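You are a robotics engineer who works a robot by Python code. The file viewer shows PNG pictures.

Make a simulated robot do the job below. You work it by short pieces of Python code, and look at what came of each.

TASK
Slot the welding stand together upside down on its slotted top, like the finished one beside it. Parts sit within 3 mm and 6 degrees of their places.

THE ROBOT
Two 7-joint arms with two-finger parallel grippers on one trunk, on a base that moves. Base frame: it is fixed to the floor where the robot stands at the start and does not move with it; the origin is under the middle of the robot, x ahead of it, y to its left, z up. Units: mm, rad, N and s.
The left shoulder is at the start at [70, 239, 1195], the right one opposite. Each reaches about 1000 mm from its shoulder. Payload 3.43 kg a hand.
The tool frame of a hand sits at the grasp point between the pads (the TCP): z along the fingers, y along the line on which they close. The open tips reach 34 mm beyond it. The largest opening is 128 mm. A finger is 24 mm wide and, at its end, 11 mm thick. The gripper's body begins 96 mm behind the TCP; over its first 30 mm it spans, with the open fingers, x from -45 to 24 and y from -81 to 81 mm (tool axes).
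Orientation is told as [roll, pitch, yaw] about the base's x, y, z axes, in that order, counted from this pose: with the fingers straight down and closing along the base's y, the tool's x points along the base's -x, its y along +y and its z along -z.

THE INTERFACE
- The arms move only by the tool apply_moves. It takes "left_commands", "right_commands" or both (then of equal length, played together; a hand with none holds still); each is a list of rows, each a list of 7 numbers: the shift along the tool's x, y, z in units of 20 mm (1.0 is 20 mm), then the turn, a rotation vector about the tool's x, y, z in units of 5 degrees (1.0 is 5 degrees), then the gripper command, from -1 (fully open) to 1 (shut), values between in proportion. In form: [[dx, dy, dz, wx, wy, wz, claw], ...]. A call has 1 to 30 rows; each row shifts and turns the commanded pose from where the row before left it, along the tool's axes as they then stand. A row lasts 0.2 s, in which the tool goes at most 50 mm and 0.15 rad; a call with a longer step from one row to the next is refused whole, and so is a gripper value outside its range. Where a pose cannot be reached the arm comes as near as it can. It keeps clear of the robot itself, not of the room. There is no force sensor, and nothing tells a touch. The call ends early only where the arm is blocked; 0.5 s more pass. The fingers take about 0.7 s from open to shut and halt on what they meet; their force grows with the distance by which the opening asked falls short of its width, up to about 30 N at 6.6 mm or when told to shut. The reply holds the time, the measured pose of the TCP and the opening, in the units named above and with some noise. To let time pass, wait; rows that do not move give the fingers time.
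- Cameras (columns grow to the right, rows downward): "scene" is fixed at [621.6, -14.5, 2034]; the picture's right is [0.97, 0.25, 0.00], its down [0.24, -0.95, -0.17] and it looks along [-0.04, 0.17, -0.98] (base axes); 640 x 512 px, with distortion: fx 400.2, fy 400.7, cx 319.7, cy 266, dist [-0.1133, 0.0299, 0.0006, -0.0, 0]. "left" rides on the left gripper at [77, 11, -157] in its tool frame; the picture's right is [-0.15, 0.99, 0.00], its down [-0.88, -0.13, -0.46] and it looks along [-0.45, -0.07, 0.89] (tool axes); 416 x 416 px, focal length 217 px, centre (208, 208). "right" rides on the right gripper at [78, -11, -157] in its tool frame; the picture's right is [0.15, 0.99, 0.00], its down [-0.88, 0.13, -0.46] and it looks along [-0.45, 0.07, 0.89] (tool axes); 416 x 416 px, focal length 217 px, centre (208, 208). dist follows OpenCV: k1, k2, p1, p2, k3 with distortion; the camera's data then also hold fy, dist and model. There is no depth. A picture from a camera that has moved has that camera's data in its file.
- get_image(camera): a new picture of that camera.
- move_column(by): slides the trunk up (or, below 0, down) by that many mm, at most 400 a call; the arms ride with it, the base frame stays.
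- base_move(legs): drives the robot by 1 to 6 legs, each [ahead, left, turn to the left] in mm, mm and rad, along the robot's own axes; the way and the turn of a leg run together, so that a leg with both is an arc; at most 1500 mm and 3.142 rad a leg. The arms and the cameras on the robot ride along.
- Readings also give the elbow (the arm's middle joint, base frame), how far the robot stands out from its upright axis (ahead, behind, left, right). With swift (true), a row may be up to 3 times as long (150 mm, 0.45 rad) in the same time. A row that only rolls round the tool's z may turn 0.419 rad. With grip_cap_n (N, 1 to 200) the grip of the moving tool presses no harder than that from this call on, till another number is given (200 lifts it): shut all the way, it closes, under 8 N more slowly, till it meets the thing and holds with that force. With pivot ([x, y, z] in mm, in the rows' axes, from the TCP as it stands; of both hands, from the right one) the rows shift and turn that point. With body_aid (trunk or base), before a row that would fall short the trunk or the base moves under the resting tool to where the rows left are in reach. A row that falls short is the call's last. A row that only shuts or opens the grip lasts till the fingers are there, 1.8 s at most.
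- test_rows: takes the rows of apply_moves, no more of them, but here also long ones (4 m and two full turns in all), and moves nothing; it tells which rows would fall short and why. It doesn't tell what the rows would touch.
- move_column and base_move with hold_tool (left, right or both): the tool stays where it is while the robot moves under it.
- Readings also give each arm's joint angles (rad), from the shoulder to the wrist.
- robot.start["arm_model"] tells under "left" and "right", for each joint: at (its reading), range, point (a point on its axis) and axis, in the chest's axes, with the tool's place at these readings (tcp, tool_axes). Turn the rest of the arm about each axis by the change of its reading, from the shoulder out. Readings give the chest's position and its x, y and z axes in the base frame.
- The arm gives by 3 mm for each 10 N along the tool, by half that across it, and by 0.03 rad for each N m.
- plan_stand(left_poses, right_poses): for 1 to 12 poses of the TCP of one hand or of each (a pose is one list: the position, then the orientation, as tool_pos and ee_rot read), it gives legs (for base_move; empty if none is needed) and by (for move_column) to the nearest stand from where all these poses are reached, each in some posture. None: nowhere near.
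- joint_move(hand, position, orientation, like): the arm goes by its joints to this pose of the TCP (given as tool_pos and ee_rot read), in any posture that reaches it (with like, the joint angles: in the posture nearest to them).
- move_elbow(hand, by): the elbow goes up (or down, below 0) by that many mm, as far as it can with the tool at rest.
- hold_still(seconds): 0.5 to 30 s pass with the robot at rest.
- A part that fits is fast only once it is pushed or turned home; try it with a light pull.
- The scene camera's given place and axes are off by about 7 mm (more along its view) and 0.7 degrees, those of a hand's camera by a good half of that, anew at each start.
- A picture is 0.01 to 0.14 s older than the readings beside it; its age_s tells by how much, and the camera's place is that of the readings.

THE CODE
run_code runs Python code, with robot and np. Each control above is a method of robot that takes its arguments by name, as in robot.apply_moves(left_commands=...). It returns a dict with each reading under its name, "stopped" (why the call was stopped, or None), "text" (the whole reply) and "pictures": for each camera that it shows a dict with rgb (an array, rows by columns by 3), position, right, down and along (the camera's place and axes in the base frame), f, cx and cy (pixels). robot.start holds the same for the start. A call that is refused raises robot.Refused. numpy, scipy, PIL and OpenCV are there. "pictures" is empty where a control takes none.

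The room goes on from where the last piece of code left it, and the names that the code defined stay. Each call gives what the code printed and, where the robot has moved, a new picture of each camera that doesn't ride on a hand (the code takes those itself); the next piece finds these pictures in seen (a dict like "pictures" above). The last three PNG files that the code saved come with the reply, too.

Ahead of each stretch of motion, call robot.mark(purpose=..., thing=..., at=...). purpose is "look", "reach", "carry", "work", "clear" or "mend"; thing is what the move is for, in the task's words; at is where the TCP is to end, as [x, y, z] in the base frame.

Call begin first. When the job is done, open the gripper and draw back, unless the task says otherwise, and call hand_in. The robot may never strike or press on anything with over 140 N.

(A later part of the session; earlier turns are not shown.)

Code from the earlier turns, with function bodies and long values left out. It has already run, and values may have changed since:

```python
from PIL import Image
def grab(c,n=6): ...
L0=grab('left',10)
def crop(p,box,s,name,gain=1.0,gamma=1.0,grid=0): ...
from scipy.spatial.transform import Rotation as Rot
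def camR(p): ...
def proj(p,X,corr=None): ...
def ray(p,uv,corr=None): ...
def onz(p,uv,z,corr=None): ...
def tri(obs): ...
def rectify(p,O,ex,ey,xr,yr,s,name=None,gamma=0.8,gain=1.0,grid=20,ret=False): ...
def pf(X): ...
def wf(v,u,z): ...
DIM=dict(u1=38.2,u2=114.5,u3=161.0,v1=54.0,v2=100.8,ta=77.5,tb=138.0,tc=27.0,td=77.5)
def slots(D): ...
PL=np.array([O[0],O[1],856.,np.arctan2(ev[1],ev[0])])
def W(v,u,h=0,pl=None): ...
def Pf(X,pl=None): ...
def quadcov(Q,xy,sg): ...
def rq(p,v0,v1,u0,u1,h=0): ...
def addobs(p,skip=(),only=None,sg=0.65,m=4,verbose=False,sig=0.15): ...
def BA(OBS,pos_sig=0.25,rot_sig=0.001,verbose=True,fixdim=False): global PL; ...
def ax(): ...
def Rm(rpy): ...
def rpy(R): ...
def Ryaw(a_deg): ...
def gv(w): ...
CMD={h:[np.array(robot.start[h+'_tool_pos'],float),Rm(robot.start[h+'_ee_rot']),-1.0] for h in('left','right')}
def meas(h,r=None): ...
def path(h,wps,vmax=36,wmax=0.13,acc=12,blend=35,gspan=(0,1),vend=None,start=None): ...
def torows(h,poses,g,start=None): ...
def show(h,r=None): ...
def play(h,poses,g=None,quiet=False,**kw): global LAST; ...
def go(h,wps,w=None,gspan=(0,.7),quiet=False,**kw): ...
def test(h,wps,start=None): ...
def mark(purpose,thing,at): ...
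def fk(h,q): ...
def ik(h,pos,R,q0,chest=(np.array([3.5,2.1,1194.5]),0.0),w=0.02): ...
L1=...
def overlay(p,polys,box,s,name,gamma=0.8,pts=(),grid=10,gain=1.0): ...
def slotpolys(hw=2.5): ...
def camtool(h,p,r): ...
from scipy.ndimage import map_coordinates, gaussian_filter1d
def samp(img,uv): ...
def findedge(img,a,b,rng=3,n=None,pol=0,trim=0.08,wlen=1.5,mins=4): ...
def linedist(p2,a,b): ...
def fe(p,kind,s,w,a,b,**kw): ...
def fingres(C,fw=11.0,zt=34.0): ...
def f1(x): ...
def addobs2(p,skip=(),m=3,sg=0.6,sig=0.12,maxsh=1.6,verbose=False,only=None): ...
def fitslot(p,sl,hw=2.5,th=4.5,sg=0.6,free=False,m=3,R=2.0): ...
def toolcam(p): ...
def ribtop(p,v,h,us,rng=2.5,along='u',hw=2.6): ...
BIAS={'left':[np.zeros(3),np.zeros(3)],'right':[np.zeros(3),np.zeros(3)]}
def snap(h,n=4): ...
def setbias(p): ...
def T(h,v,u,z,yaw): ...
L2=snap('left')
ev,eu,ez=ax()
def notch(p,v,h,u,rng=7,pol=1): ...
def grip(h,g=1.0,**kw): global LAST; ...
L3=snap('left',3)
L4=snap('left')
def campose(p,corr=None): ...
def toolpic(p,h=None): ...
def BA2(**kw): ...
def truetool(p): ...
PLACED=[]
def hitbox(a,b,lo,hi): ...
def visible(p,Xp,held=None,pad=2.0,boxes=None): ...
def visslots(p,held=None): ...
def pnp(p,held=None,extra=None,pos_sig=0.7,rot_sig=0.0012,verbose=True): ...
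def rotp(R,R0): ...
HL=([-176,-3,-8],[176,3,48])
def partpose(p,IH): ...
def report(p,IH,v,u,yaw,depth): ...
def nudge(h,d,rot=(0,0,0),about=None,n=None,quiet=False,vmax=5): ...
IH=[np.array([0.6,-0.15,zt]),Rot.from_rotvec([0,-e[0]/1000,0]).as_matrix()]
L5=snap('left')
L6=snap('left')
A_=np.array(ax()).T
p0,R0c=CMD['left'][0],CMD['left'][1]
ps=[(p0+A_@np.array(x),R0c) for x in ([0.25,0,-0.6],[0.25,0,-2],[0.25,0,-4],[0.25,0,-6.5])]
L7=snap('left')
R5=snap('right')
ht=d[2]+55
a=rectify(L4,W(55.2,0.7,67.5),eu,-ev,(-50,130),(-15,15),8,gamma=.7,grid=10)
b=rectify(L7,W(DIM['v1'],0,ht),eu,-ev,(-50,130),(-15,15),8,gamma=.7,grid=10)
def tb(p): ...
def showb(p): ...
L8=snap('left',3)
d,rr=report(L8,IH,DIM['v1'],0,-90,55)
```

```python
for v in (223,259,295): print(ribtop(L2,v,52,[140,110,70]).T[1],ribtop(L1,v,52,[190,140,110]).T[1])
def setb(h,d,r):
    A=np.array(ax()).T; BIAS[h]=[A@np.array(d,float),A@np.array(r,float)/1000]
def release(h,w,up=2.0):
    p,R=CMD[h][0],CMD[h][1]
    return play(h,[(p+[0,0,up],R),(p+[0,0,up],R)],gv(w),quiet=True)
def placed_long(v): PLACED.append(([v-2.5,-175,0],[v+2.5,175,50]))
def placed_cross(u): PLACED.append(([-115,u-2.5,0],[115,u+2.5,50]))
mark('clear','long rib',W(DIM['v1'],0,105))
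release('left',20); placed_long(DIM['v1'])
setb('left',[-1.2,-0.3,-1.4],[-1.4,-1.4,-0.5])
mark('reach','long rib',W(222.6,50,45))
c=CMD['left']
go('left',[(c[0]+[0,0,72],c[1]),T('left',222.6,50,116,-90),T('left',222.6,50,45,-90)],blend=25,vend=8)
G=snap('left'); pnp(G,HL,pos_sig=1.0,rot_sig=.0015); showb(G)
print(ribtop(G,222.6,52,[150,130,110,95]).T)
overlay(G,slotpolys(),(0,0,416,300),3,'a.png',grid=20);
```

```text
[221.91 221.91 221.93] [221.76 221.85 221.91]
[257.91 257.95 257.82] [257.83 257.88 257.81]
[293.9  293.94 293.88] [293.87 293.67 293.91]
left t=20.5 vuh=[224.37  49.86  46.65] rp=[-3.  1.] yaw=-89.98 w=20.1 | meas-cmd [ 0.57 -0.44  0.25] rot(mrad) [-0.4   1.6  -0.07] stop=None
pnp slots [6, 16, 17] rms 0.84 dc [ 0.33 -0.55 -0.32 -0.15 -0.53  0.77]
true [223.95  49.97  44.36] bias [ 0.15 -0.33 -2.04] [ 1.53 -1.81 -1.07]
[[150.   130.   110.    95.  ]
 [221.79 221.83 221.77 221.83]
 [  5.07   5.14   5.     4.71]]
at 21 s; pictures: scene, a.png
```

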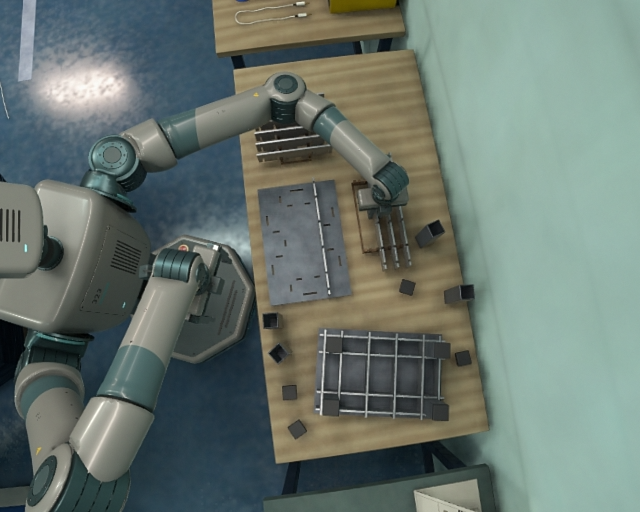

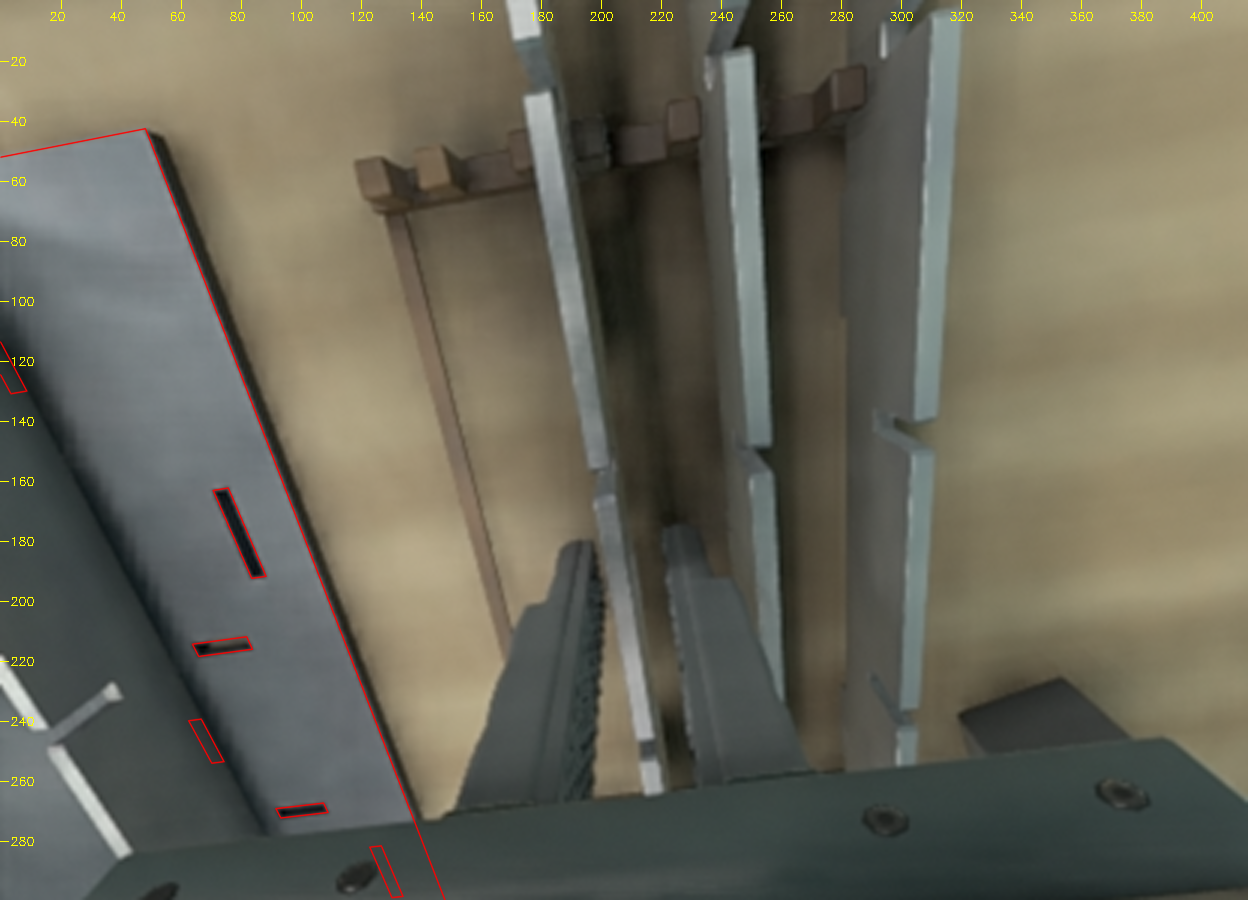

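```python
def closeon(h,d,rot=(0,0,0),g=1.0):
    A=np.array(ax()).T; p,R=CMD[h][0],CMD[h][1]; q=(p+A@np.array(d,float),Rot.from_rotvec(A@np.array(rot)/1000).as_matrix()@R)
    return play(h,[q,q,q],[CMD[h][2],CMD[h][2],g])
def notchx(p,zt,x=113.65,y=-0.15,rng=8):
    q=toolpic(p); xs=x+np.arange(-rng,rng,.1)
    g=np.stack(np.broadcast_arrays(xs[:,None],y+np.linspace(-1.2,1.2,5)[None,:],zt),-1)
    pr=samp(p['rgb'],proj(q,g)).mean(1).mean(1); d=gaussian_filter1d(pr,3,order=1); n=len(xs)//2
    i=d[:n].argmin(); j=n+d[n:].argmax()
    def cen(i,s):
        a,b=max(i-8,0),i+9; w=np.clip(s*d[a:b]-.6*s*d[i],0,None); return xs[a:b]@w/w.sum()
    a,b=cen(i,-1),cen(j,1); return (a+b)/2-x,b-a
print('check on rib 1',notchx(L3,-7.3),notchx(L4,-7.3),notchx(L7,-7.3))
mark('reach','long rib',W(221.8,50,45))
closeon('left',[-2.1,0,0.5],rot=[0,0,1])
G2=snap('left',3); pnp(G2,HL,pos_sig=1.0,rot_sig=.0015); showb(G2)
t3,R3=truetool(G2); zt=Pf(t3)[2]-52; e=rotp(R3,Ryaw(-90)); print(zt,e,notchx(G2,zt))
IH=[np.array([notchx(G2,zt)[0],-0.15,zt]),Rot.from_rotvec([0,-e[0]/1000,0]).as_matrix()]
setb('left',[0.6,-0.2,-0.2],[-1,-2,0.7])
mark('carry','long rib',W(100,0,43))
c=CMD['left']; Rp=Rot.from_rotvec(ev*e[0]/1000).as_matrix()@Ryaw(-90)
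go('left',[(c[0]+[0,0,48],c[1]),T('left',100,-IH[0][0],92,Rp),T('left',100,-IH[0][0],55+zt+4,Rp)],blend=18,vend=6,acc=10)
H=snap('left'); pnp(H,HL,pos_sig=1.0,rot_sig=.0015); showb(H); print(notchx(H,zt)); d,rr=report(H,IH,100,0,-90,55)
print('rib1',ribtop(H,53.65,50,[100,80,60,20,-20]).T)
overlay(H,slotpolys(),(0,0,416,300),3,'a.png',grid=20);
R5=snap('right'); crop(R5,(215,205,395,280),7,'b.png',gamma=0.8,grid=10);
```

```text
check on rib 1 (np.float64(0.6395565297687114), np.float64(7.972698630544016)) (np.float64(0.661049165870196), np.float64(7.975917757679582)) (np.float64(0.6267968612353627), np.float64(8.018513568932477))
left t=21.6 vuh=[222.63  50.89  46.55] rp=[-3. -1.] yaw=-89.98 w=4.7 | meas-cmd [ 0.93  0.59 -0.35] rot(mrad) [-2.4   1.6  -1.07] stop=None
pnp slots [6, 16, 17] rms 0.64 dc [ 0.8  -0.99 -0.16  0.03 -0.11  0.81]
true [222.23  50.75  44.56] bias [ 0.53  0.45 -2.34] [ 1.05 -0.4  -1.89]
-7.435272222465642 [ 2.45  0.99 -0.39] (np.float64(-0.8171083003815056), np.float64(7.931529292629321))
left t=24.3 vuh=[98.09  2.45 53.05] rp=[-3. -1.] yaw=-89.98 w=4.7 | meas-cmd [-1.31  1.43  1.28] rot(mrad) [-4.45  1.    1.13] stop=None
pnp slots [2, 3, 9, 11, 12, 16] rms 1.04 dc [-0.36  0.92  0.66 -1.34 -1.01  0.3 ]
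true [98.74  2.2  50.79] bias [-0.66  1.19 -0.97] [-1.01 -0.88 -0.14]
(np.float64(-0.7433739315131334), np.float64(7.808811422654728))
part bottom off [-1.47  1.37  3.23] top [98.59  1.37 58.23] rot mrad [-0.01  1.12 -0.84]
rib1 [[100.    80.    60.    20.   -20.  ]
 [ 53.91  53.94  53.96  53.96  53.99]
 [  5.04   5.18   5.08   5.24   4.96]]
at 24 s; pictures: scene, a.png, b.png
```

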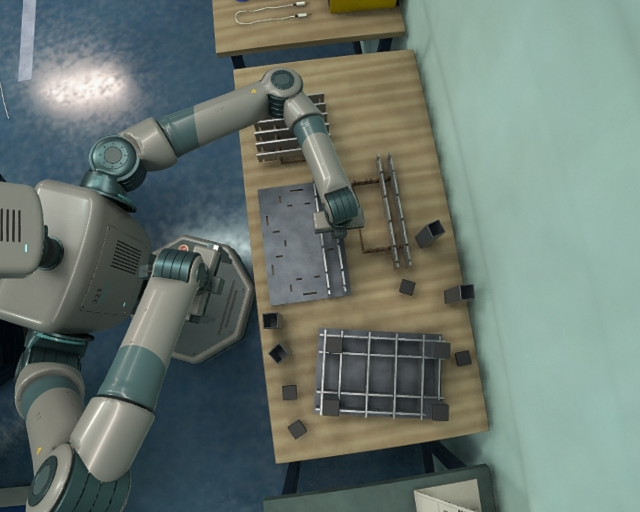

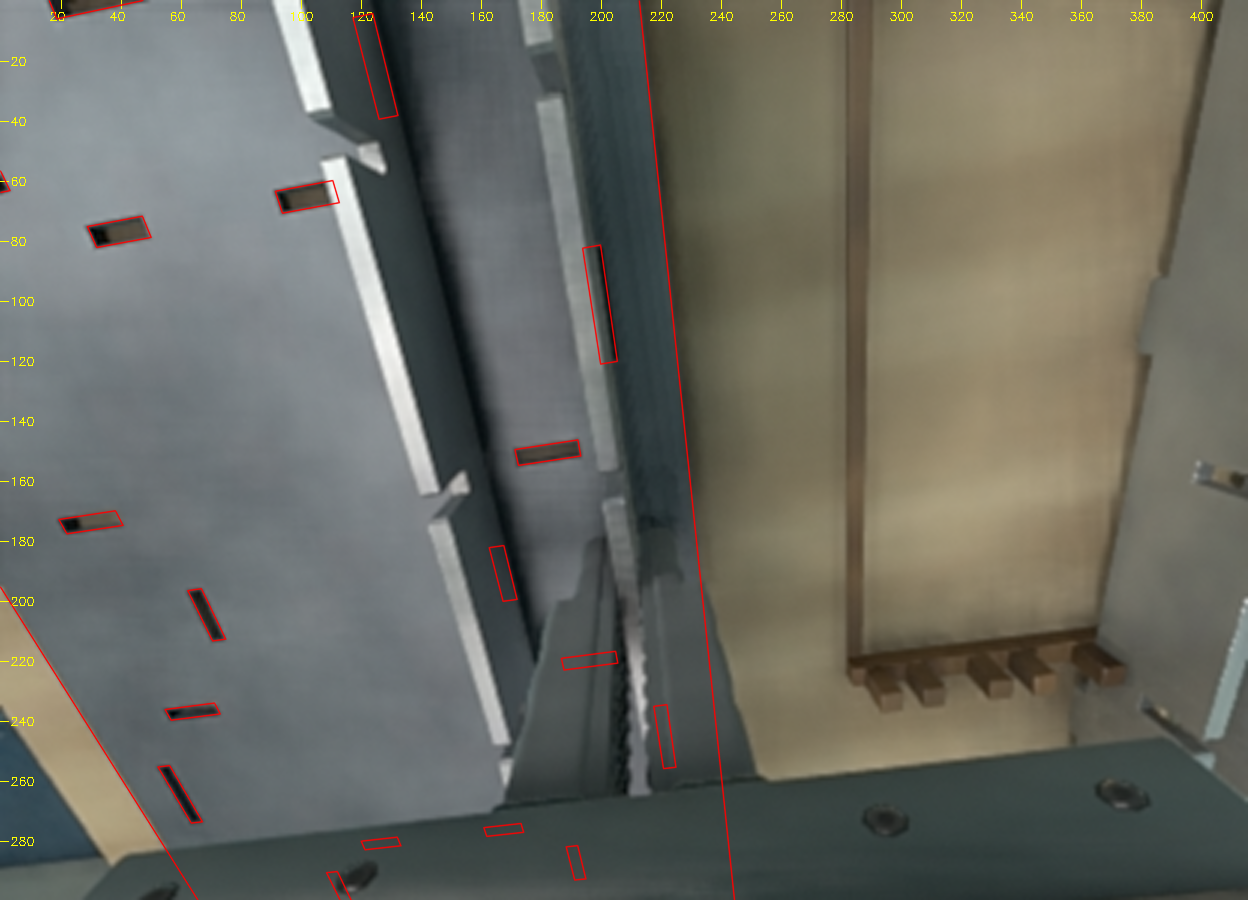

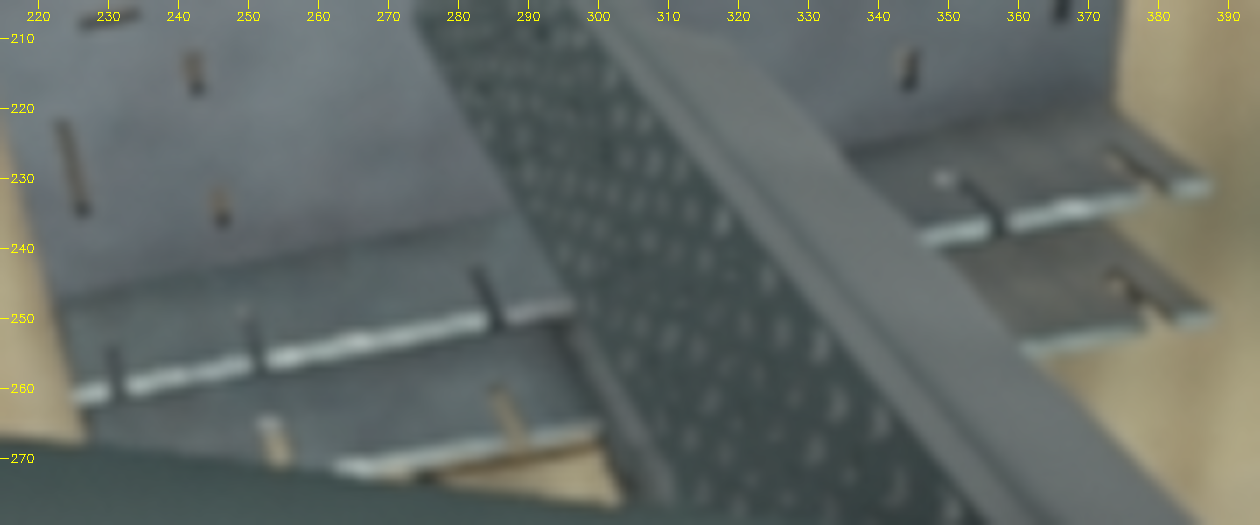

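```python
def look(h,held,n=3,extra=None,verbose=True):
    p=snap(h,n); pnp(p,held,extra=extra,pos_sig=1.0,rot_sig=.0015,verbose=verbose); return p
def push(h,d,down,rot=(0,0,0),about=(0,0,48),steps=(0.1,0.35,0.65,1.0)):
    A=np.array(ax()).T; p,R=CMD[h][0],CMD[h][1]; Q=Rot.from_rotvec(A@np.array(rot,float)/1000).as_matrix(); piv=p+R@np.array(about,float)
    p1=piv+Q@(p-piv)+A@np.array([d[0],d[1],0]); return play(h,[(p1-[0,0,down*s],Q@R) for s in steps])
mark('work','long rib',W(100,0,43))
nudge('left',[-d[0],-d[1],-(d[2]-1.3)],rot=-rr*[1,0,1],about=[0,0,48])
H=look('left',HL); d,rr=report(H,IH,100,0,-90,55)
if max(abs(d[0]),abs(d[1]))<0.6:
    push('left',-d*0.8,d[2]+5+1.5,rot=-rr*[0,0,1])
    H=look('left',HL); d,rr=report(H,IH,100,0,-90,55); showb(H); print(notchx(H,zt))
```

```text
left t=25.0 vuh=[99.16  0.83 50.65] rp=[-3. -1.] yaw=-89.98 w=4.7 | meas-cmd [-1.71  1.18  0.81] rot(mrad) [-4.46  1.    0.3 ] stop=None
pnp slots [2, 3, 9, 11, 12, 16] rms 1.03 dc [ 1.05  0.92  0.51 -0.24 -0.16  0.12]
part bottom off [ 0.24 -0.34  1.  ] top [100.36  -0.32  56.  ] rot mrad [-0.24  2.22 -1.36]
left t=26.1 vuh=[99.1  -0.12 44.95] rp=[-3.  1.] yaw=-89.98 w=4.7 | meas-cmd [-1.58 -0.03  2.61] rot(mrad) [-2.46  1.   -1.06] stop=None
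pnp slots [2, 9, 11, 12, 16] rms 1.06 dc [ 0.25 -0.4   0.84  0.13 -0.86  1.51]
part bottom off [ 0.35 -0.45 -4.79] top [100.44  -0.43  50.21] rot mrad [-0.35  1.68 -0.79]
true [100.58   0.41  42.77] bias [-0.1   0.49  0.43] [-1.35 -0.32 -2.28]
(np.float64(-0.7424593754255966), np.float64(7.831895290938789))
at 26 s; pictures: scene
```

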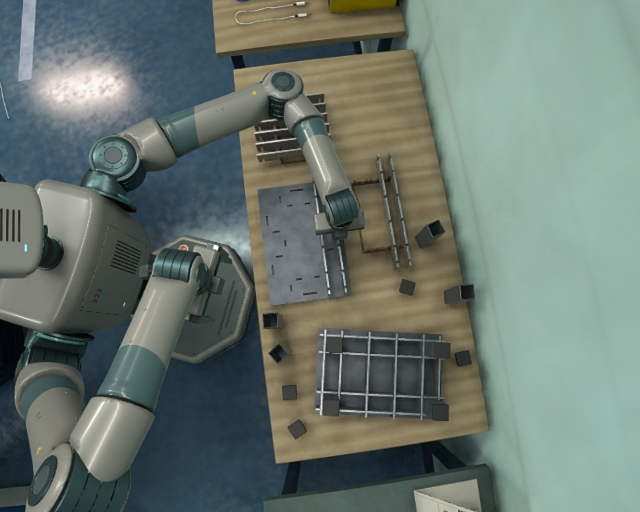

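```python
mark('clear','long rib',W(100,0,105))
release('left',20,up=1.5); placed_long(100)
setb('left',[0.0,-0.3,-2.0],[1.2,-1.5,-1.0])
mark('reach','long rib',W(257.9,50,45))
c=CMD['left']
go('left',[(c[0]+[0,0,72],c[1]),T('left',257.9,50,116,-90),T('left',257.9,50,45,-90)],blend=25,vend=8)
G=look('left',HL); showb(G); t3,R3=truetool(G)
rt=ribtop(G,257.9,52,[150,130,110,95]); print(rt.T)
overlay(G,slotpolys(),(0,0,416,300),2,'a.png',grid=20);
```

```text
left t=29.3 vuh=[257.65  49.96  48.45] rp=[-5.  1.] yaw=-89.98 w=20.0 | meas-cmd [-0.25 -0.34  1.45] rot(mrad) [ 2.2   3.5  -0.57] stop=None
numpy/_core/fromnumeric.py:3860: RuntimeWarning: Mean of empty slice.
  return _methods._mean(a, axis=axis, dtype=dtype,
numpy/_core/_methods.py:144: RuntimeWarning: invalid value encountered in scalar divide
  ret = ret.dtype.type(ret / rcount)
pnp slots [] rms nan dc [0. 0. 0. 0. 0. 0.]
true [257.66  50.45  47.5 ] bias [-0.24  0.15  0.5 ] [ 3.51  1.25 -2.21]
[[150.   130.   110.    95.  ]
 [256.9  256.89 256.96 256.92]
 [  5.13   5.27   5.08   4.79]]
at 29 s; pictures: scene, a.png
```

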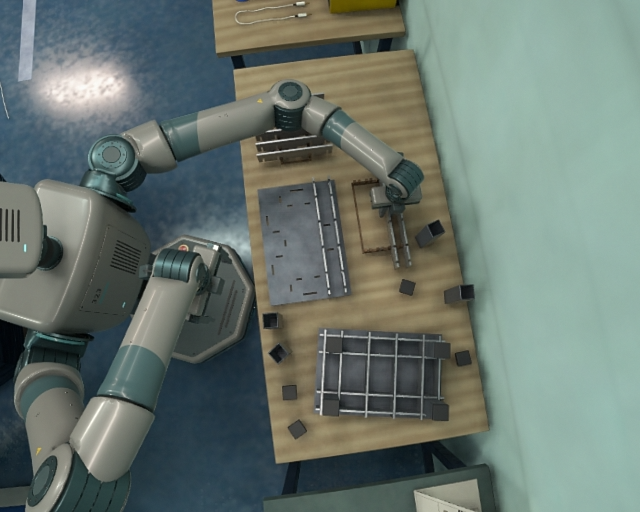

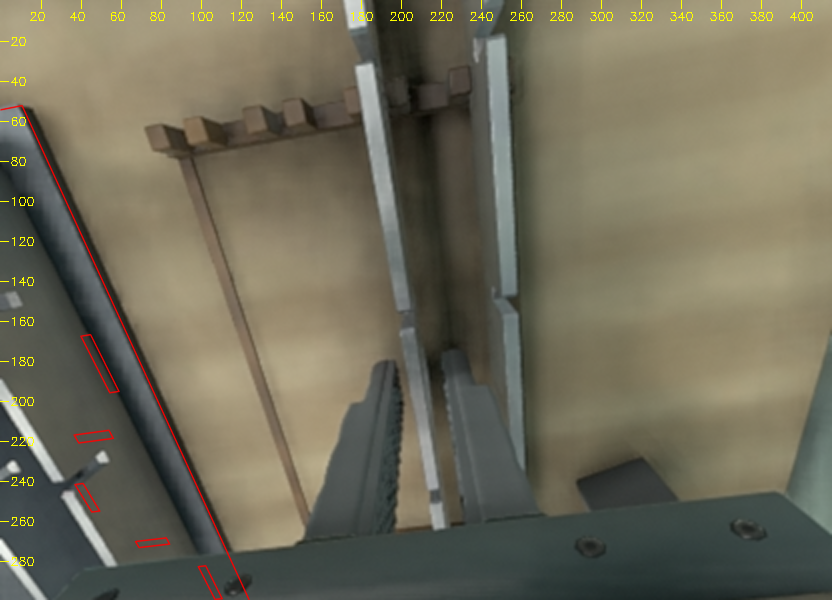

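```python
def ribtool(p,zt,xs=(100,80,60,48),y0=0,rng=3.5):
    q=toolpic(p); out=[]
    for x in xs:
        ds=np.arange(-2.6-rng-2,2.6+rng+2,.1); g=np.stack(np.broadcast_arrays(x+np.linspace(-3,3,7)[None,:],(y0+ds)[:,None],zt),-1)
        pr=samp(p['rgb'],proj(q,g)).mean(1)[:,2]; d=gaussian_filter1d(pr,4,order=1)
        k=52; sc=d[:-k]-d[k:]; i0=sc.argmax(); i=max(i0-6,0)+d[max(i0-6,0):i0+7].argmax(); j=i0+k-6+d[i0+k-6:i0+k+7].argmin()
        def cen(i,s):
            a,b=max(i-10,0),i+11; w=np.clip(s*d[a:b]-.6*s*d[i],0,None); return ds[a:b]@w/w.sum()
        a,b=cen(i,1),cen(j,-1); out.append((x,y0+(a+b)/2,b-a))
    return np.array(out)
def long_in_tool(p,zt=-7.0):
    for it in range(3):
        y=np.median(ribtool(p,zt)[:,1]); a=notchx(p,zt,113.65,y)[0]; b=notchx(p,zt,-37.9,y,rng=7)[0]
        dep=157-2.3+zt; zt+= -( (a-b)-CALN)/151.55*dep
    return a,y,zt
CALN=0
y=np.median(ribtool(L2,-7.26)[:,1]); CALN=notchx(L2,-7.26,113.65,y)[0]-notchx(L2,-7.26,-37.9,y,rng=7)[0]; print(CALN,long_in_tool(L2))
x0,y0,zt=long_in_tool(G); print(x0,y0,zt)
dz=-7.0-zt
mark('reach','long rib',W(257.9,50,45))
closeon('left',[y0+0.15,x0,dz])
G2=snap('left',3); showb(G2)
zt=zt+dz; print(notchx(G2,zt),ribtool(G2,zt).T)
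e=(rotp(truetool(G2)[1],Ryaw(-90))+rotp(truetool(G)[1],Ryaw(-90)))/2; print(e)
IH=[np.array([notchx(G2,zt)[0],-0.15,zt]),Rot.from_rotvec([0,-e[0]/1000,0]).as_matrix()]
setb('left',[0.3,0.3,-0.4],[-1,-1.5,0.3])
v=-DIM['v1']
mark('carry','long rib',W(v,0,43))
c=CMD['left']; Rp=Rot.from_rotvec(ev*e[0]/1000).as_matrix()@Ryaw(-90)
go('left',[(c[0]+[0,0,78],c[1]),T('left',v,-IH[0][0],122,Rp),T('left',v,-IH[0][0],55+zt+4,Rp)],blend=24,vend=6,acc=10)
H=look('left',HL); showb(H); print(notchx(H,zt)); d,rr=report(H,IH,v,0,-90,55)
overlay(H,slotpolys(),(0,0,416,300),3,'a.png',grid=20);
R5=snap('right'); crop(R5,(195,140,395,280),6,'b.png',gamma=0.8,grid=10);
```

```text
0.5859800480322761 (np.float64(0.6475839181410805), np.float64(0.3061001375107213), np.float64(-7.259881477366575))
0.03418146440284886 -0.7629157361674501 -5.554968142276248
left t=30.3 vuh=[257.07  49.87  45.95] rp=[-5.  1.] yaw=-89.98 w=5.0 | meas-cmd [-0.22 -0.47  0.39] rot(mrad) [ 2.2   3.5  -0.57] stop=None
true [257.41  49.91  45.49] bias [ 0.12 -0.42 -0.06] [ 2.47  2.26 -1.42]
(np.float64(0.02576437002423404), np.float64(7.925637148049361)) [[100.    80.    60.    48.  ]
 [ -0.32  -0.33  -0.28  -0.22]
 [  5.09   5.17   5.11   4.74]]
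[ 1.79  3.25 -0.81]
left t=34.4 vuh=[-53.49   0.7   53.85] rp=[-5.  1.] yaw=-89.98 w=5.0 | meas-cmd [0.46 1.03 1.45] rot(mrad) [-1.79  3.5   0.74] stop=None
pnp slots [7, 11, 12, 15] rms 1.12 dc [ 1.27  0.36  0.54 -0.64 -0.14 -0.66]
true [-52.91   0.45  51.5 ] bias [ 1.04  0.77 -0.9 ] [-3.11  2.44 -0.02]
(np.float64(-0.006531099691855502), np.float64(7.905113058407267))
part bottom off [0.4  0.36 3.5 ] top [-53.03   0.48  58.5 ] rot mrad [-2.11  3.94 -0.33]
at 34 s; pictures: scene, a.png, b.png
```

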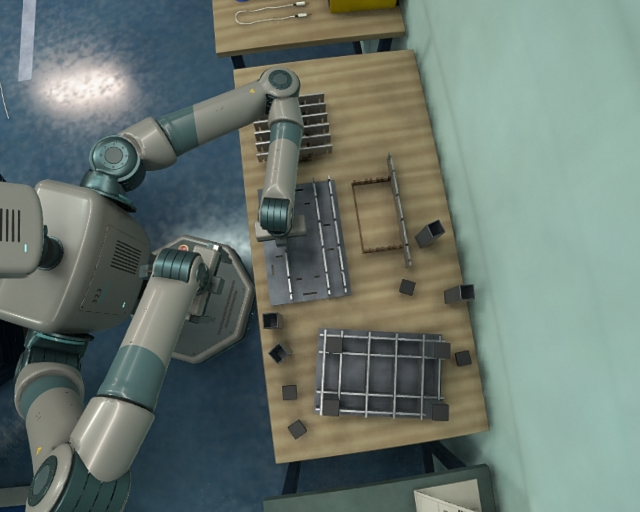

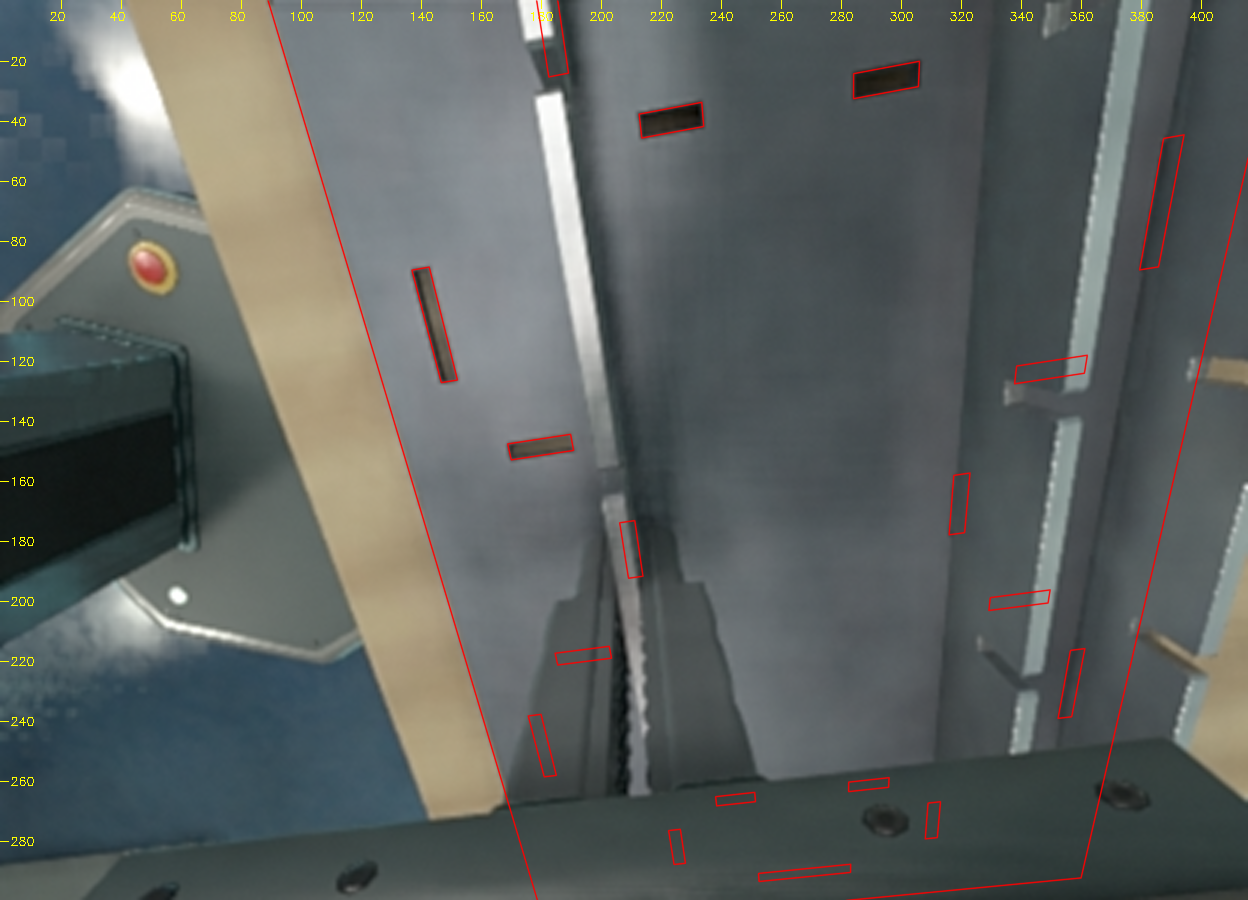

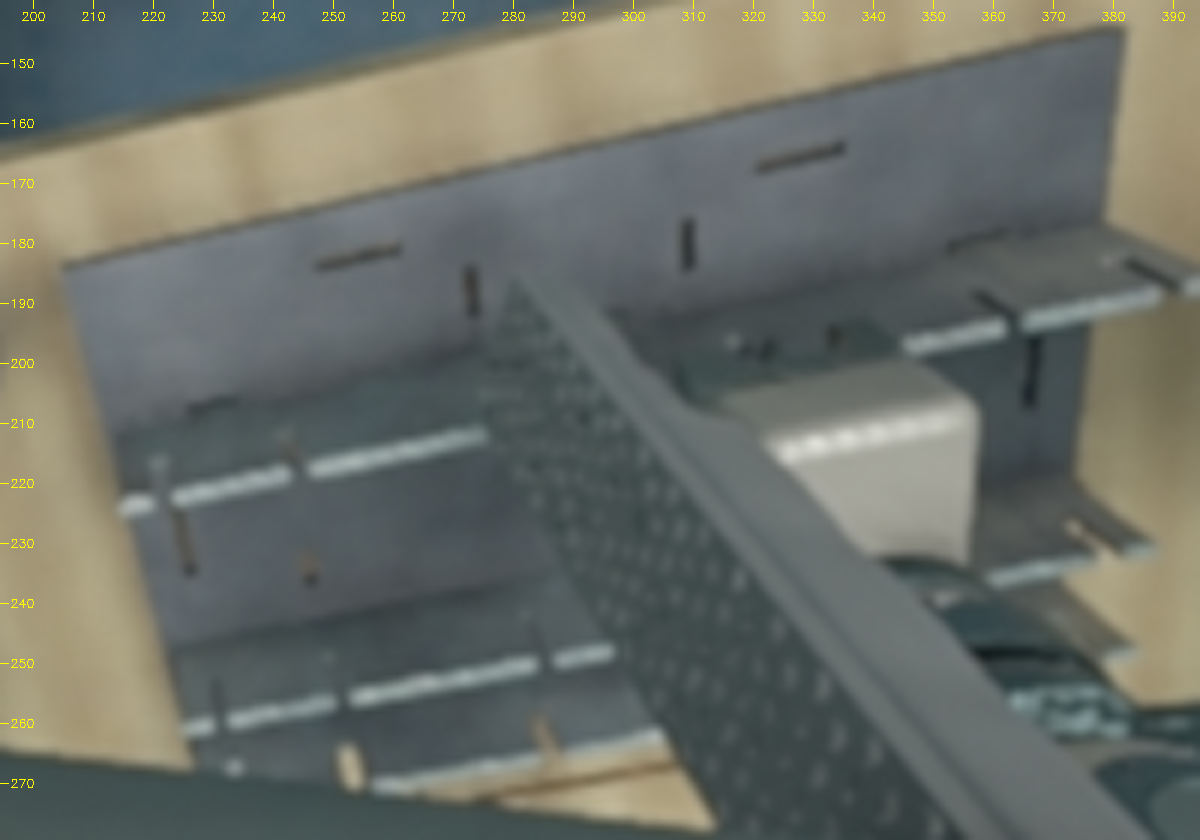

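```python
mark('work','long rib',W(v,0,43))
push('left',-d*0.8,d[2]+5+1.5,rot=-rr*[0.5,0.5,1],steps=(0.12,0.25,0.45,0.72,1.0))
H=look('left',HL); d,rr=report(H,IH,v,0,-90,55); showb(H); print(notchx(H,zt))
```

```text
left t=35.8 vuh=[-54.44  -0.32  44.15] rp=[-5.  1.] yaw=-89.98 w=5.0 | meas-cmd [-0.07  0.35  1.75] rot(mrad) [-2.85  5.47  0.41] stop=None
pnp slots [7, 11, 12, 15] rms 1.02 dc [ 0.97 -1.2  -0.03  0.04 -0.76  0.02]
part bottom off [-0.34 -0.34 -5.53] top [-53.66  -0.25  49.47] rot mrad [-1.55  5.87 -0.77]
true [-53.55  -0.28  42.47] bias [0.81 0.39 0.07] [-3.61  6.34 -0.79]
(np.float64(-0.006982984324451991), np.float64(7.898825943541894))
at 36 s; pictures: scene
```

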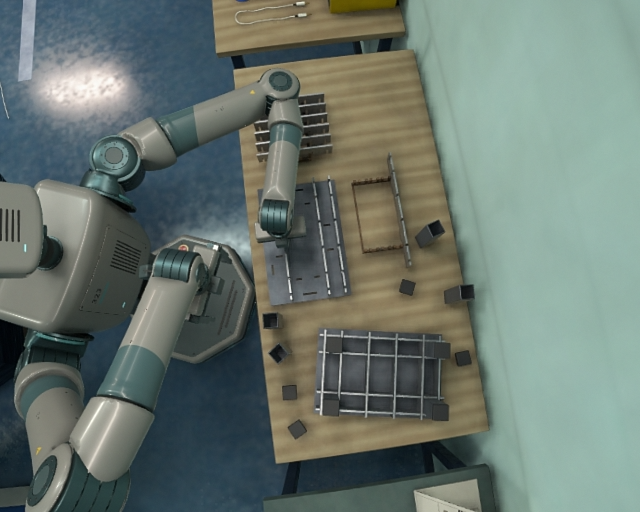

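```python
mark('clear','long rib',W(v,0,105))
release('left',20,up=1.5); placed_long(v)
setb('left',[0.0,-0.3,-1.0],[2,0,-1.2])
mark('reach','long rib',W(293.9,50,45))
c=CMD['left']
go('left',[(c[0]+[0,0,72],c[1]),T('left',293.7,50,116,-90),T('left',293.7,50,45,-90)],blend=25,vend=8)
G=snap('left',3); showb(G)
x0,y0,zt=long_in_tool(G); print(x0,y0,zt,ribtool(G,zt).T)
overlay(G,slotpolys(),(0,0,416,300),2,'a.png',grid=20);
```

```text
left t=40.8 vuh=[294.46  50.78  45.45] rp=[ 2. -5.] yaw=-89.92 w=19.9 | meas-cmd [ 0.76  0.48 -0.55] rot(mrad) [-3.   -2.01  0.23] stop=None
true [296.02  50.54  46.16] bias [2.32 0.24 0.16] [-0.99 -1.69 -1.59]
0.3436135551776829 -1.3187869936502614 -7.142066358934509 [[100.    80.    60.    48.  ]
 [ -1.36  -1.28  -1.27  -1.35]
 [  5.08   5.13   4.88   4.65]]
at 41 s; pictures: scene, a.png
```

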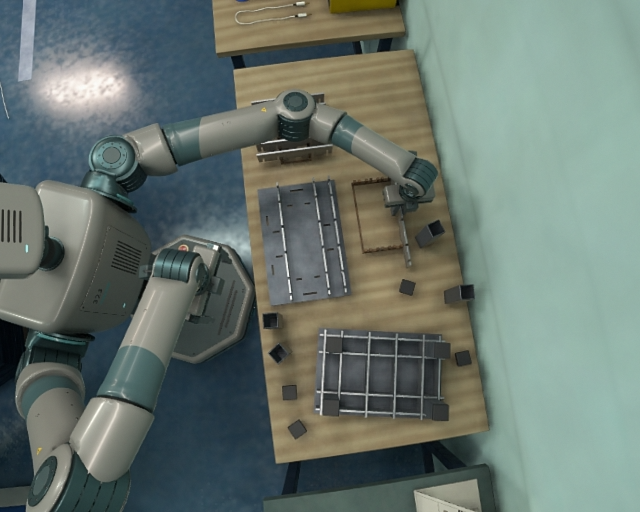

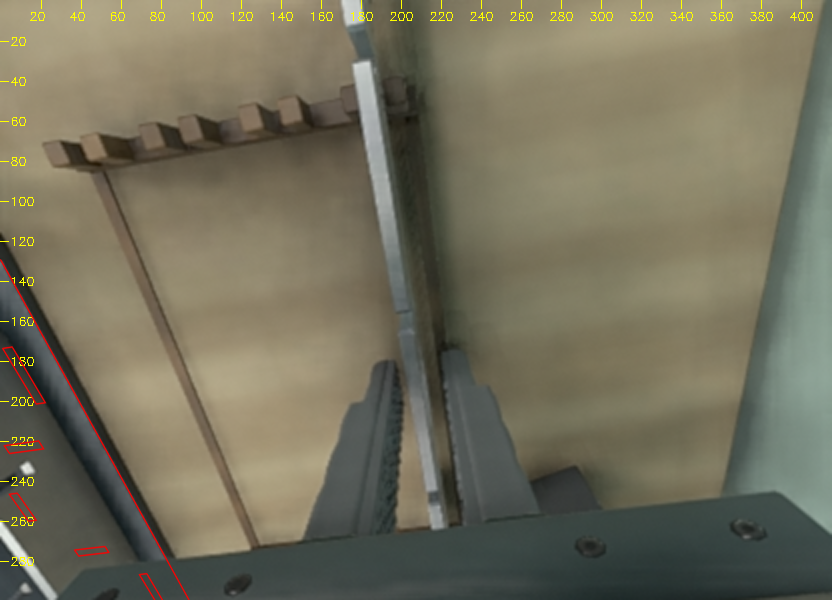

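```python
closeon('left',[y0+0.25,x0*0.5,0])
G2=snap('left',3); showb(G2); print(notchx(G2,zt),ribtool(G2,zt).T)
e=(rotp(truetool(G2)[1],Ryaw(-90))+rotp(truetool(G)[1],Ryaw(-90)))/2; print(e)
IH=[np.array([notchx(G2,zt)[0],-0.15,zt]),Rot.from_rotvec([0,-e[0]/1000,0]).as_matrix()]
setb('left',[0.9,0.5,-0.6],[-2.5,2,0.0])
v=-100
c=CMD['left']; Rp=Rot.from_rotvec(ev*e[0]/1000).as_matrix()@Ryaw(-90)
wps=[(c[0]+[0,0,78],c[1]),T('left',v,-IH[0][0],122,Rp),T('left',v,-IH[0][0],55+zt+4,Rp)]
r=test('left',wps)
if 'short' not in r['text']:
    mark('carry','long rib',W(v,0,43))
    go('left',wps,blend=24,vend=6,acc=10)
    H=look('left',HL); showb(H); print(notchx(H,zt)); d,rr=report(H,IH,v,0,-90,55)
    print('rib3',ribtop(H,-53.65,50,[100,80,60,20,-20]).T)
    overlay(H,slotpolys(),(0,0,416,300),3,'a.png',grid=20);
    R5=snap('right'); crop(R5,(195,140,395,280),6,'b.png',gamma=0.8,grid=10);
```

```text
left t=41.9 vuh=[293.34  51.23  47.85] rp=[ 2. -5.] yaw=-89.92 w=4.8 | meas-cmd [0.71 0.76 1.85] rot(mrad) [-3.   -2.01  0.23] stop=None
true [293.2   50.12  45.03] bias [ 0.57 -0.35 -0.97] [-1.95 -2.19 -4.02]
(np.float64(-0.3111354130957409), np.float64(8.047279685166629)) [[100.    80.    60.    48.  ]
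 [ -0.31  -0.3   -0.21  -0.26]
 [  5.06   5.23   4.92   4.64]]
[-3.47 -1.94 -1.61]
every row is in reach
left t=46.4 vuh=[-100.14   -0.99   52.75] rp=[ 2. -5.] yaw=-89.92 w=4.8 | meas-cmd [ 0.76 -0.8   0.29] rot(mrad) [-4.03 -0.    1.43] stop=None
pnp slots [12, 15] rms 0.48 dc [ 1.68 -0.15  1.01 -0.46  0.95 -1.07]
true [-98.9   -0.14  51.13] bias [ 2.    0.05 -1.33] [-2.33  1.32 -0.14]
(np.float64(-0.34466889185145533), np.float64(7.8765567587478955))
part bottom off [ 0.98 -0.42  3.27] top [-99.05  -0.43  58.27] rot mrad [ 0.17 -0.68 -0.14]
rib3 [[100.    80.    60.    20.   -20.  ]
 [-54.35 -54.37 -54.3  -54.34 -54.32]
 [  5.11   5.2    5.06   5.14   4.79]]
at 46 s; pictures: scene, a.png, b.png
```

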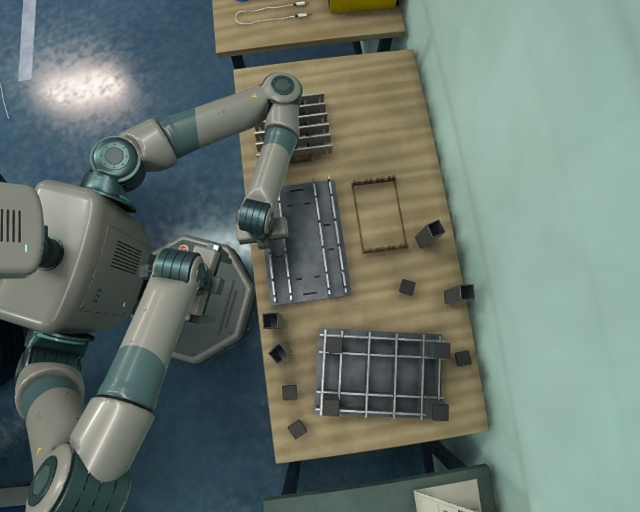

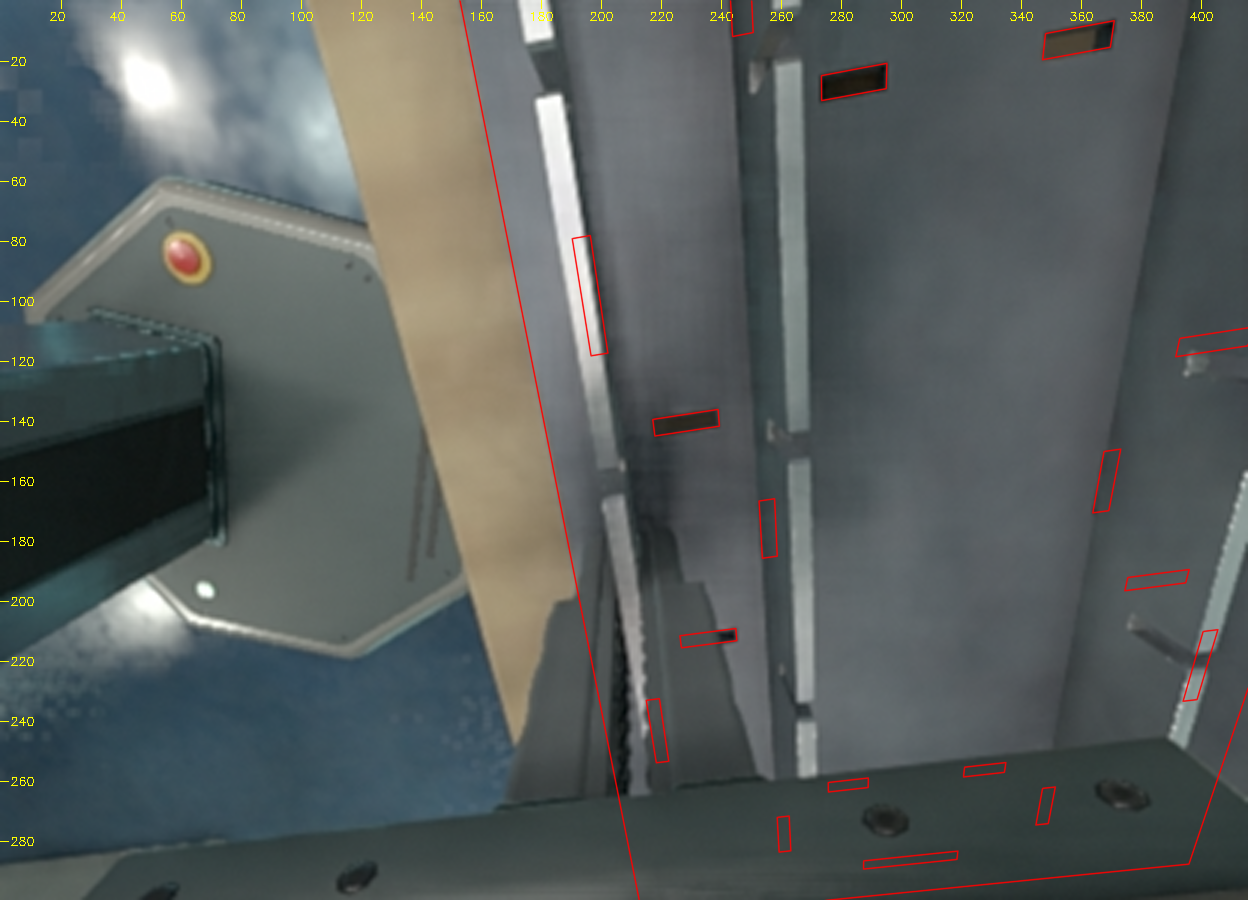

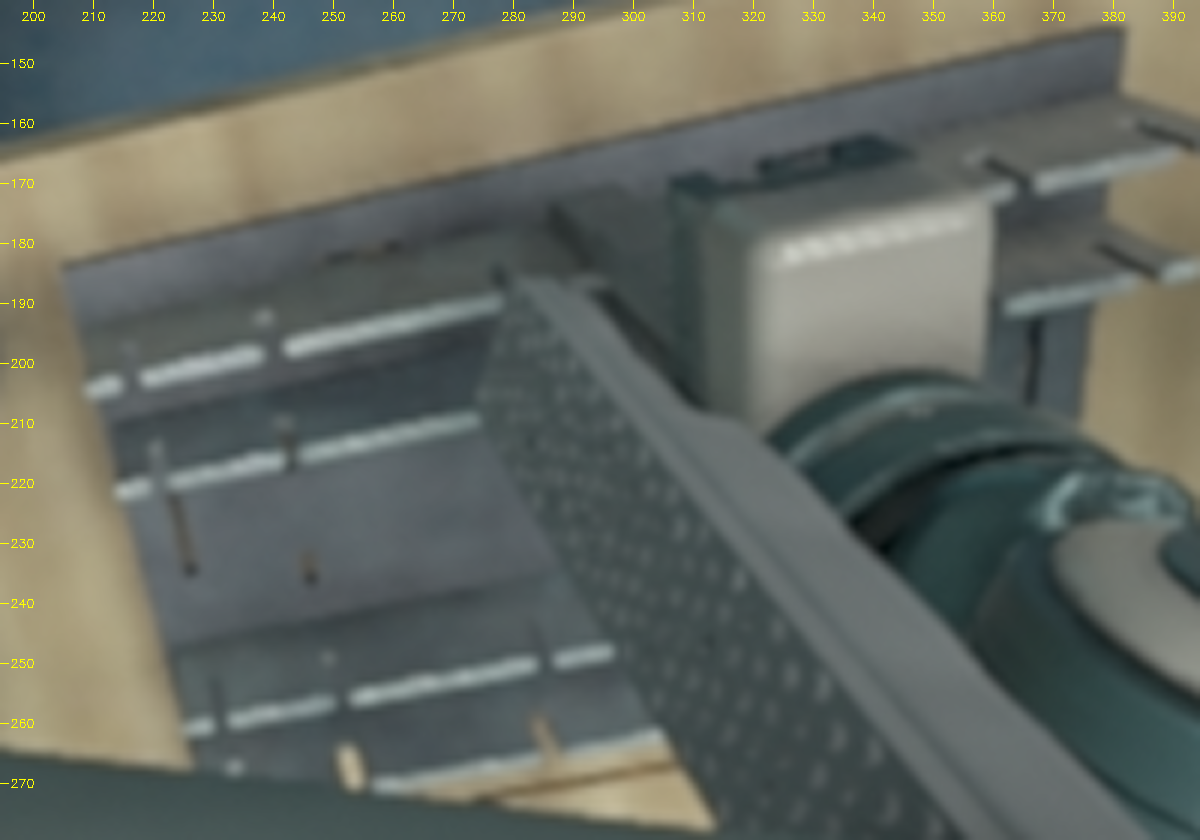

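```python
FORCE=None
_vis=visslots
def visslots(p,held=None): return list(FORCE) if FORCE is not None else _vis(p,held)
FORCE=(11,12,15)
H['dc']=H['dc']; pnp(H,HL,pos_sig=1.0,rot_sig=.0015); d,rr=report(H,IH,v,0,-90,55); print('rib3',ribtop(H,-53.65,50,[100,60,-20]).T[1])
mark('work','long rib',W(v,0,43))
nudge('left',[-d[0]*.85,-d[1]*.6,-(d[2]-1.3)])
H=look('left',HL); d,rr=report(H,IH,v,0,-90,55)
if max(abs(d[0]),abs(d[1]))<0.6:
    push('left',-d*0.6,d[2]+5+1.5)
    H=look('left',HL); d,rr=report(H,IH,v,0,-90,55); showb(H); print(notchx(H,zt))
FORCE=None
```

```text
pnp slots [11, 12, 15] rms 0.91 dc [ 1.88 -0.23  0.86 -0.64 -0.03 -0.73]
part bottom off [ 1.   -0.32  3.39] top [-98.99  -0.33  58.39] rot mrad [ 0.1   0.05 -0.88]
rib3 [-54.2  -54.18 -54.26]
left t=46.9 vuh=[-102.3     1.4    50.95] rp=[ 2. -6.] yaw=-89.92 w=4.8 | meas-cmd [-0.55  1.4   0.58] rot(mrad) [-5.03 -0.    1.43] stop=None
pnp slots [11, 12, 15] rms 0.68 dc [ 1.04  0.05  0.61 -0.47 -0.47 -0.02]
part bottom off [-0.88  0.59  1.86] top [-100.77    0.66   56.86] rot mrad [-1.3   1.96 -1.53]
at 47 s; pictures: scene
```

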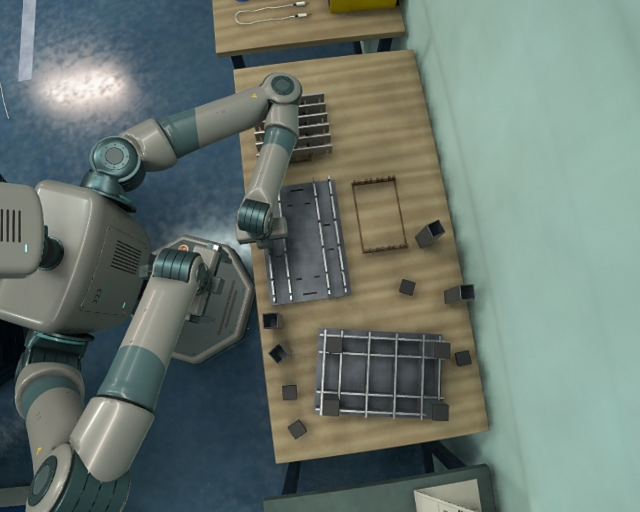

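```python
FORCE=(11,12,15)
showb(H)
nudge('left',[-d[0]*.8,-d[1]*.8,-(d[2]-1.1)])
H=look('left',HL); d,rr=report(H,IH,v,0,-90,55); showb(H)
if max(abs(d[0]),abs(d[1]))<0.6:
    push('left',-d*0.6,d[2]+5+1.5)
    H=look('left',HL); d,rr=report(H,IH,v,0,-90,55); showb(H); print(notchx(H,zt))
FORCE=None
```

```text
true [-100.63    0.94   49.72] bias [ 1.12  0.93 -0.65] [-3.8   3.97 -1.53]
left t=47.4 vuh=[-101.16    1.04   50.55] rp=[ 2. -5.] yaw=-89.92 w=4.8 | meas-cmd [-0.1   1.51  0.94] rot(mrad) [-4.03 -0.    1.43] stop=None
pnp slots [11, 12, 15] rms 0.58 dc [ 0.63 -0.62 -0.44  0.34 -0.83  1.22]
part bottom off [-0.48  0.1   0.77] top [-100.42    0.1    55.77] rot mrad [ 0.08  1.12 -0.77]
true [-100.28    0.38   48.63] bias [ 0.77  0.85 -0.98] [-2.41  3.13 -0.77]
left t=48.6 vuh=[-101.51    0.97   43.75] rp=[ 2. -5.] yaw=-89.92 w=4.8 | meas-cmd [-0.75  1.5   1.41] rot(mrad) [-4.03 -0.    1.43] stop=None
pnp slots [11, 12, 15] rms 0.59 dc [-0.03 -0.02  1.26 -0.57 -0.99 -0.15]
part bottom off [-0.52  0.25 -4.64] top [-100.61    0.29   50.36] rot mrad [-0.65 -1.64 -1.39]
true [-100.45    0.57   43.22] bias [0.32 1.1  0.88] [-3.15  0.36 -1.39]
(np.float64(-0.34507858597464747), np.float64(7.869602598188862))
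at 49 s; pictures: scene
```

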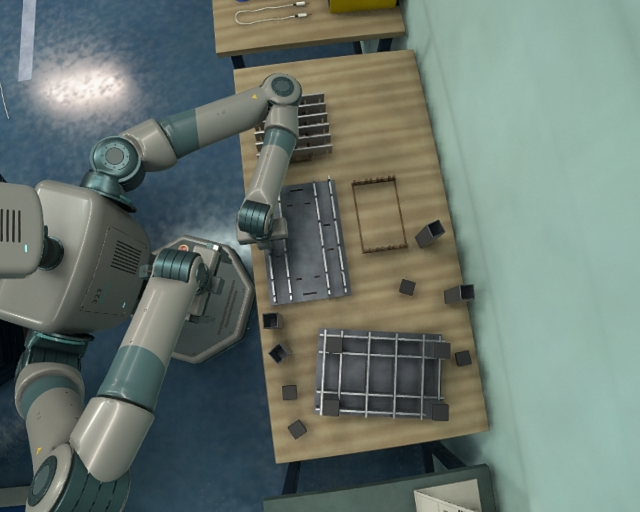

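```python
for u in (271,307,343,379,415,451): print(u,ribtop(L0,u,52,[-30,10,60,100],along='v').T[1])
print(Pf(onz(L0,[(148.5,45.5),(229.5,187),(170.7,28),(248.5,176.5),(194.5,8.5),(268.3,166),(289,155.3),(310.7,143.5),(333.5,131)],PL[2]+52)))
S1=grab('scene',12)
ims=[rectify(L1,W(0,268.5),ev,ez,(-130,150),(-20,70),4,gamma=0.6),rectify(S1,W(0,268.5),ev,ez,(-130,150),(-20,70),4,gamma=0.6),rectify(L0,W(0,448.5),ev,ez,(-130,150),(-20,70),4,gamma=0.6)]
Image.fromarray(np.vstack(ims)).save('a.png')
```

```text
271 [269.8  269.74 269.82 269.86]
307 [305.89 305.9  305.9  305.93]
343 [341.89 342.04 342.03 341.98]
379 [378.03 378.01 378.03 377.98]
415 [414.09 414.1  414.13 414.12]
451 [449.96 450.02 449.99 449.99]
[[-104.34  270.73   52.  ]
 [ 124.95  269.24   52.  ]
 [-104.43  306.23   52.  ]
 [ 124.44  305.6    52.  ]
 [-105.11  342.43   52.  ]
 [ 124.62  341.45   52.  ]
 [ 125.22  377.08   52.  ]
 [ 124.96  413.03   52.  ]
 [ 124.54  449.01   52.  ]]
at 49 s; pictures: a.png
```

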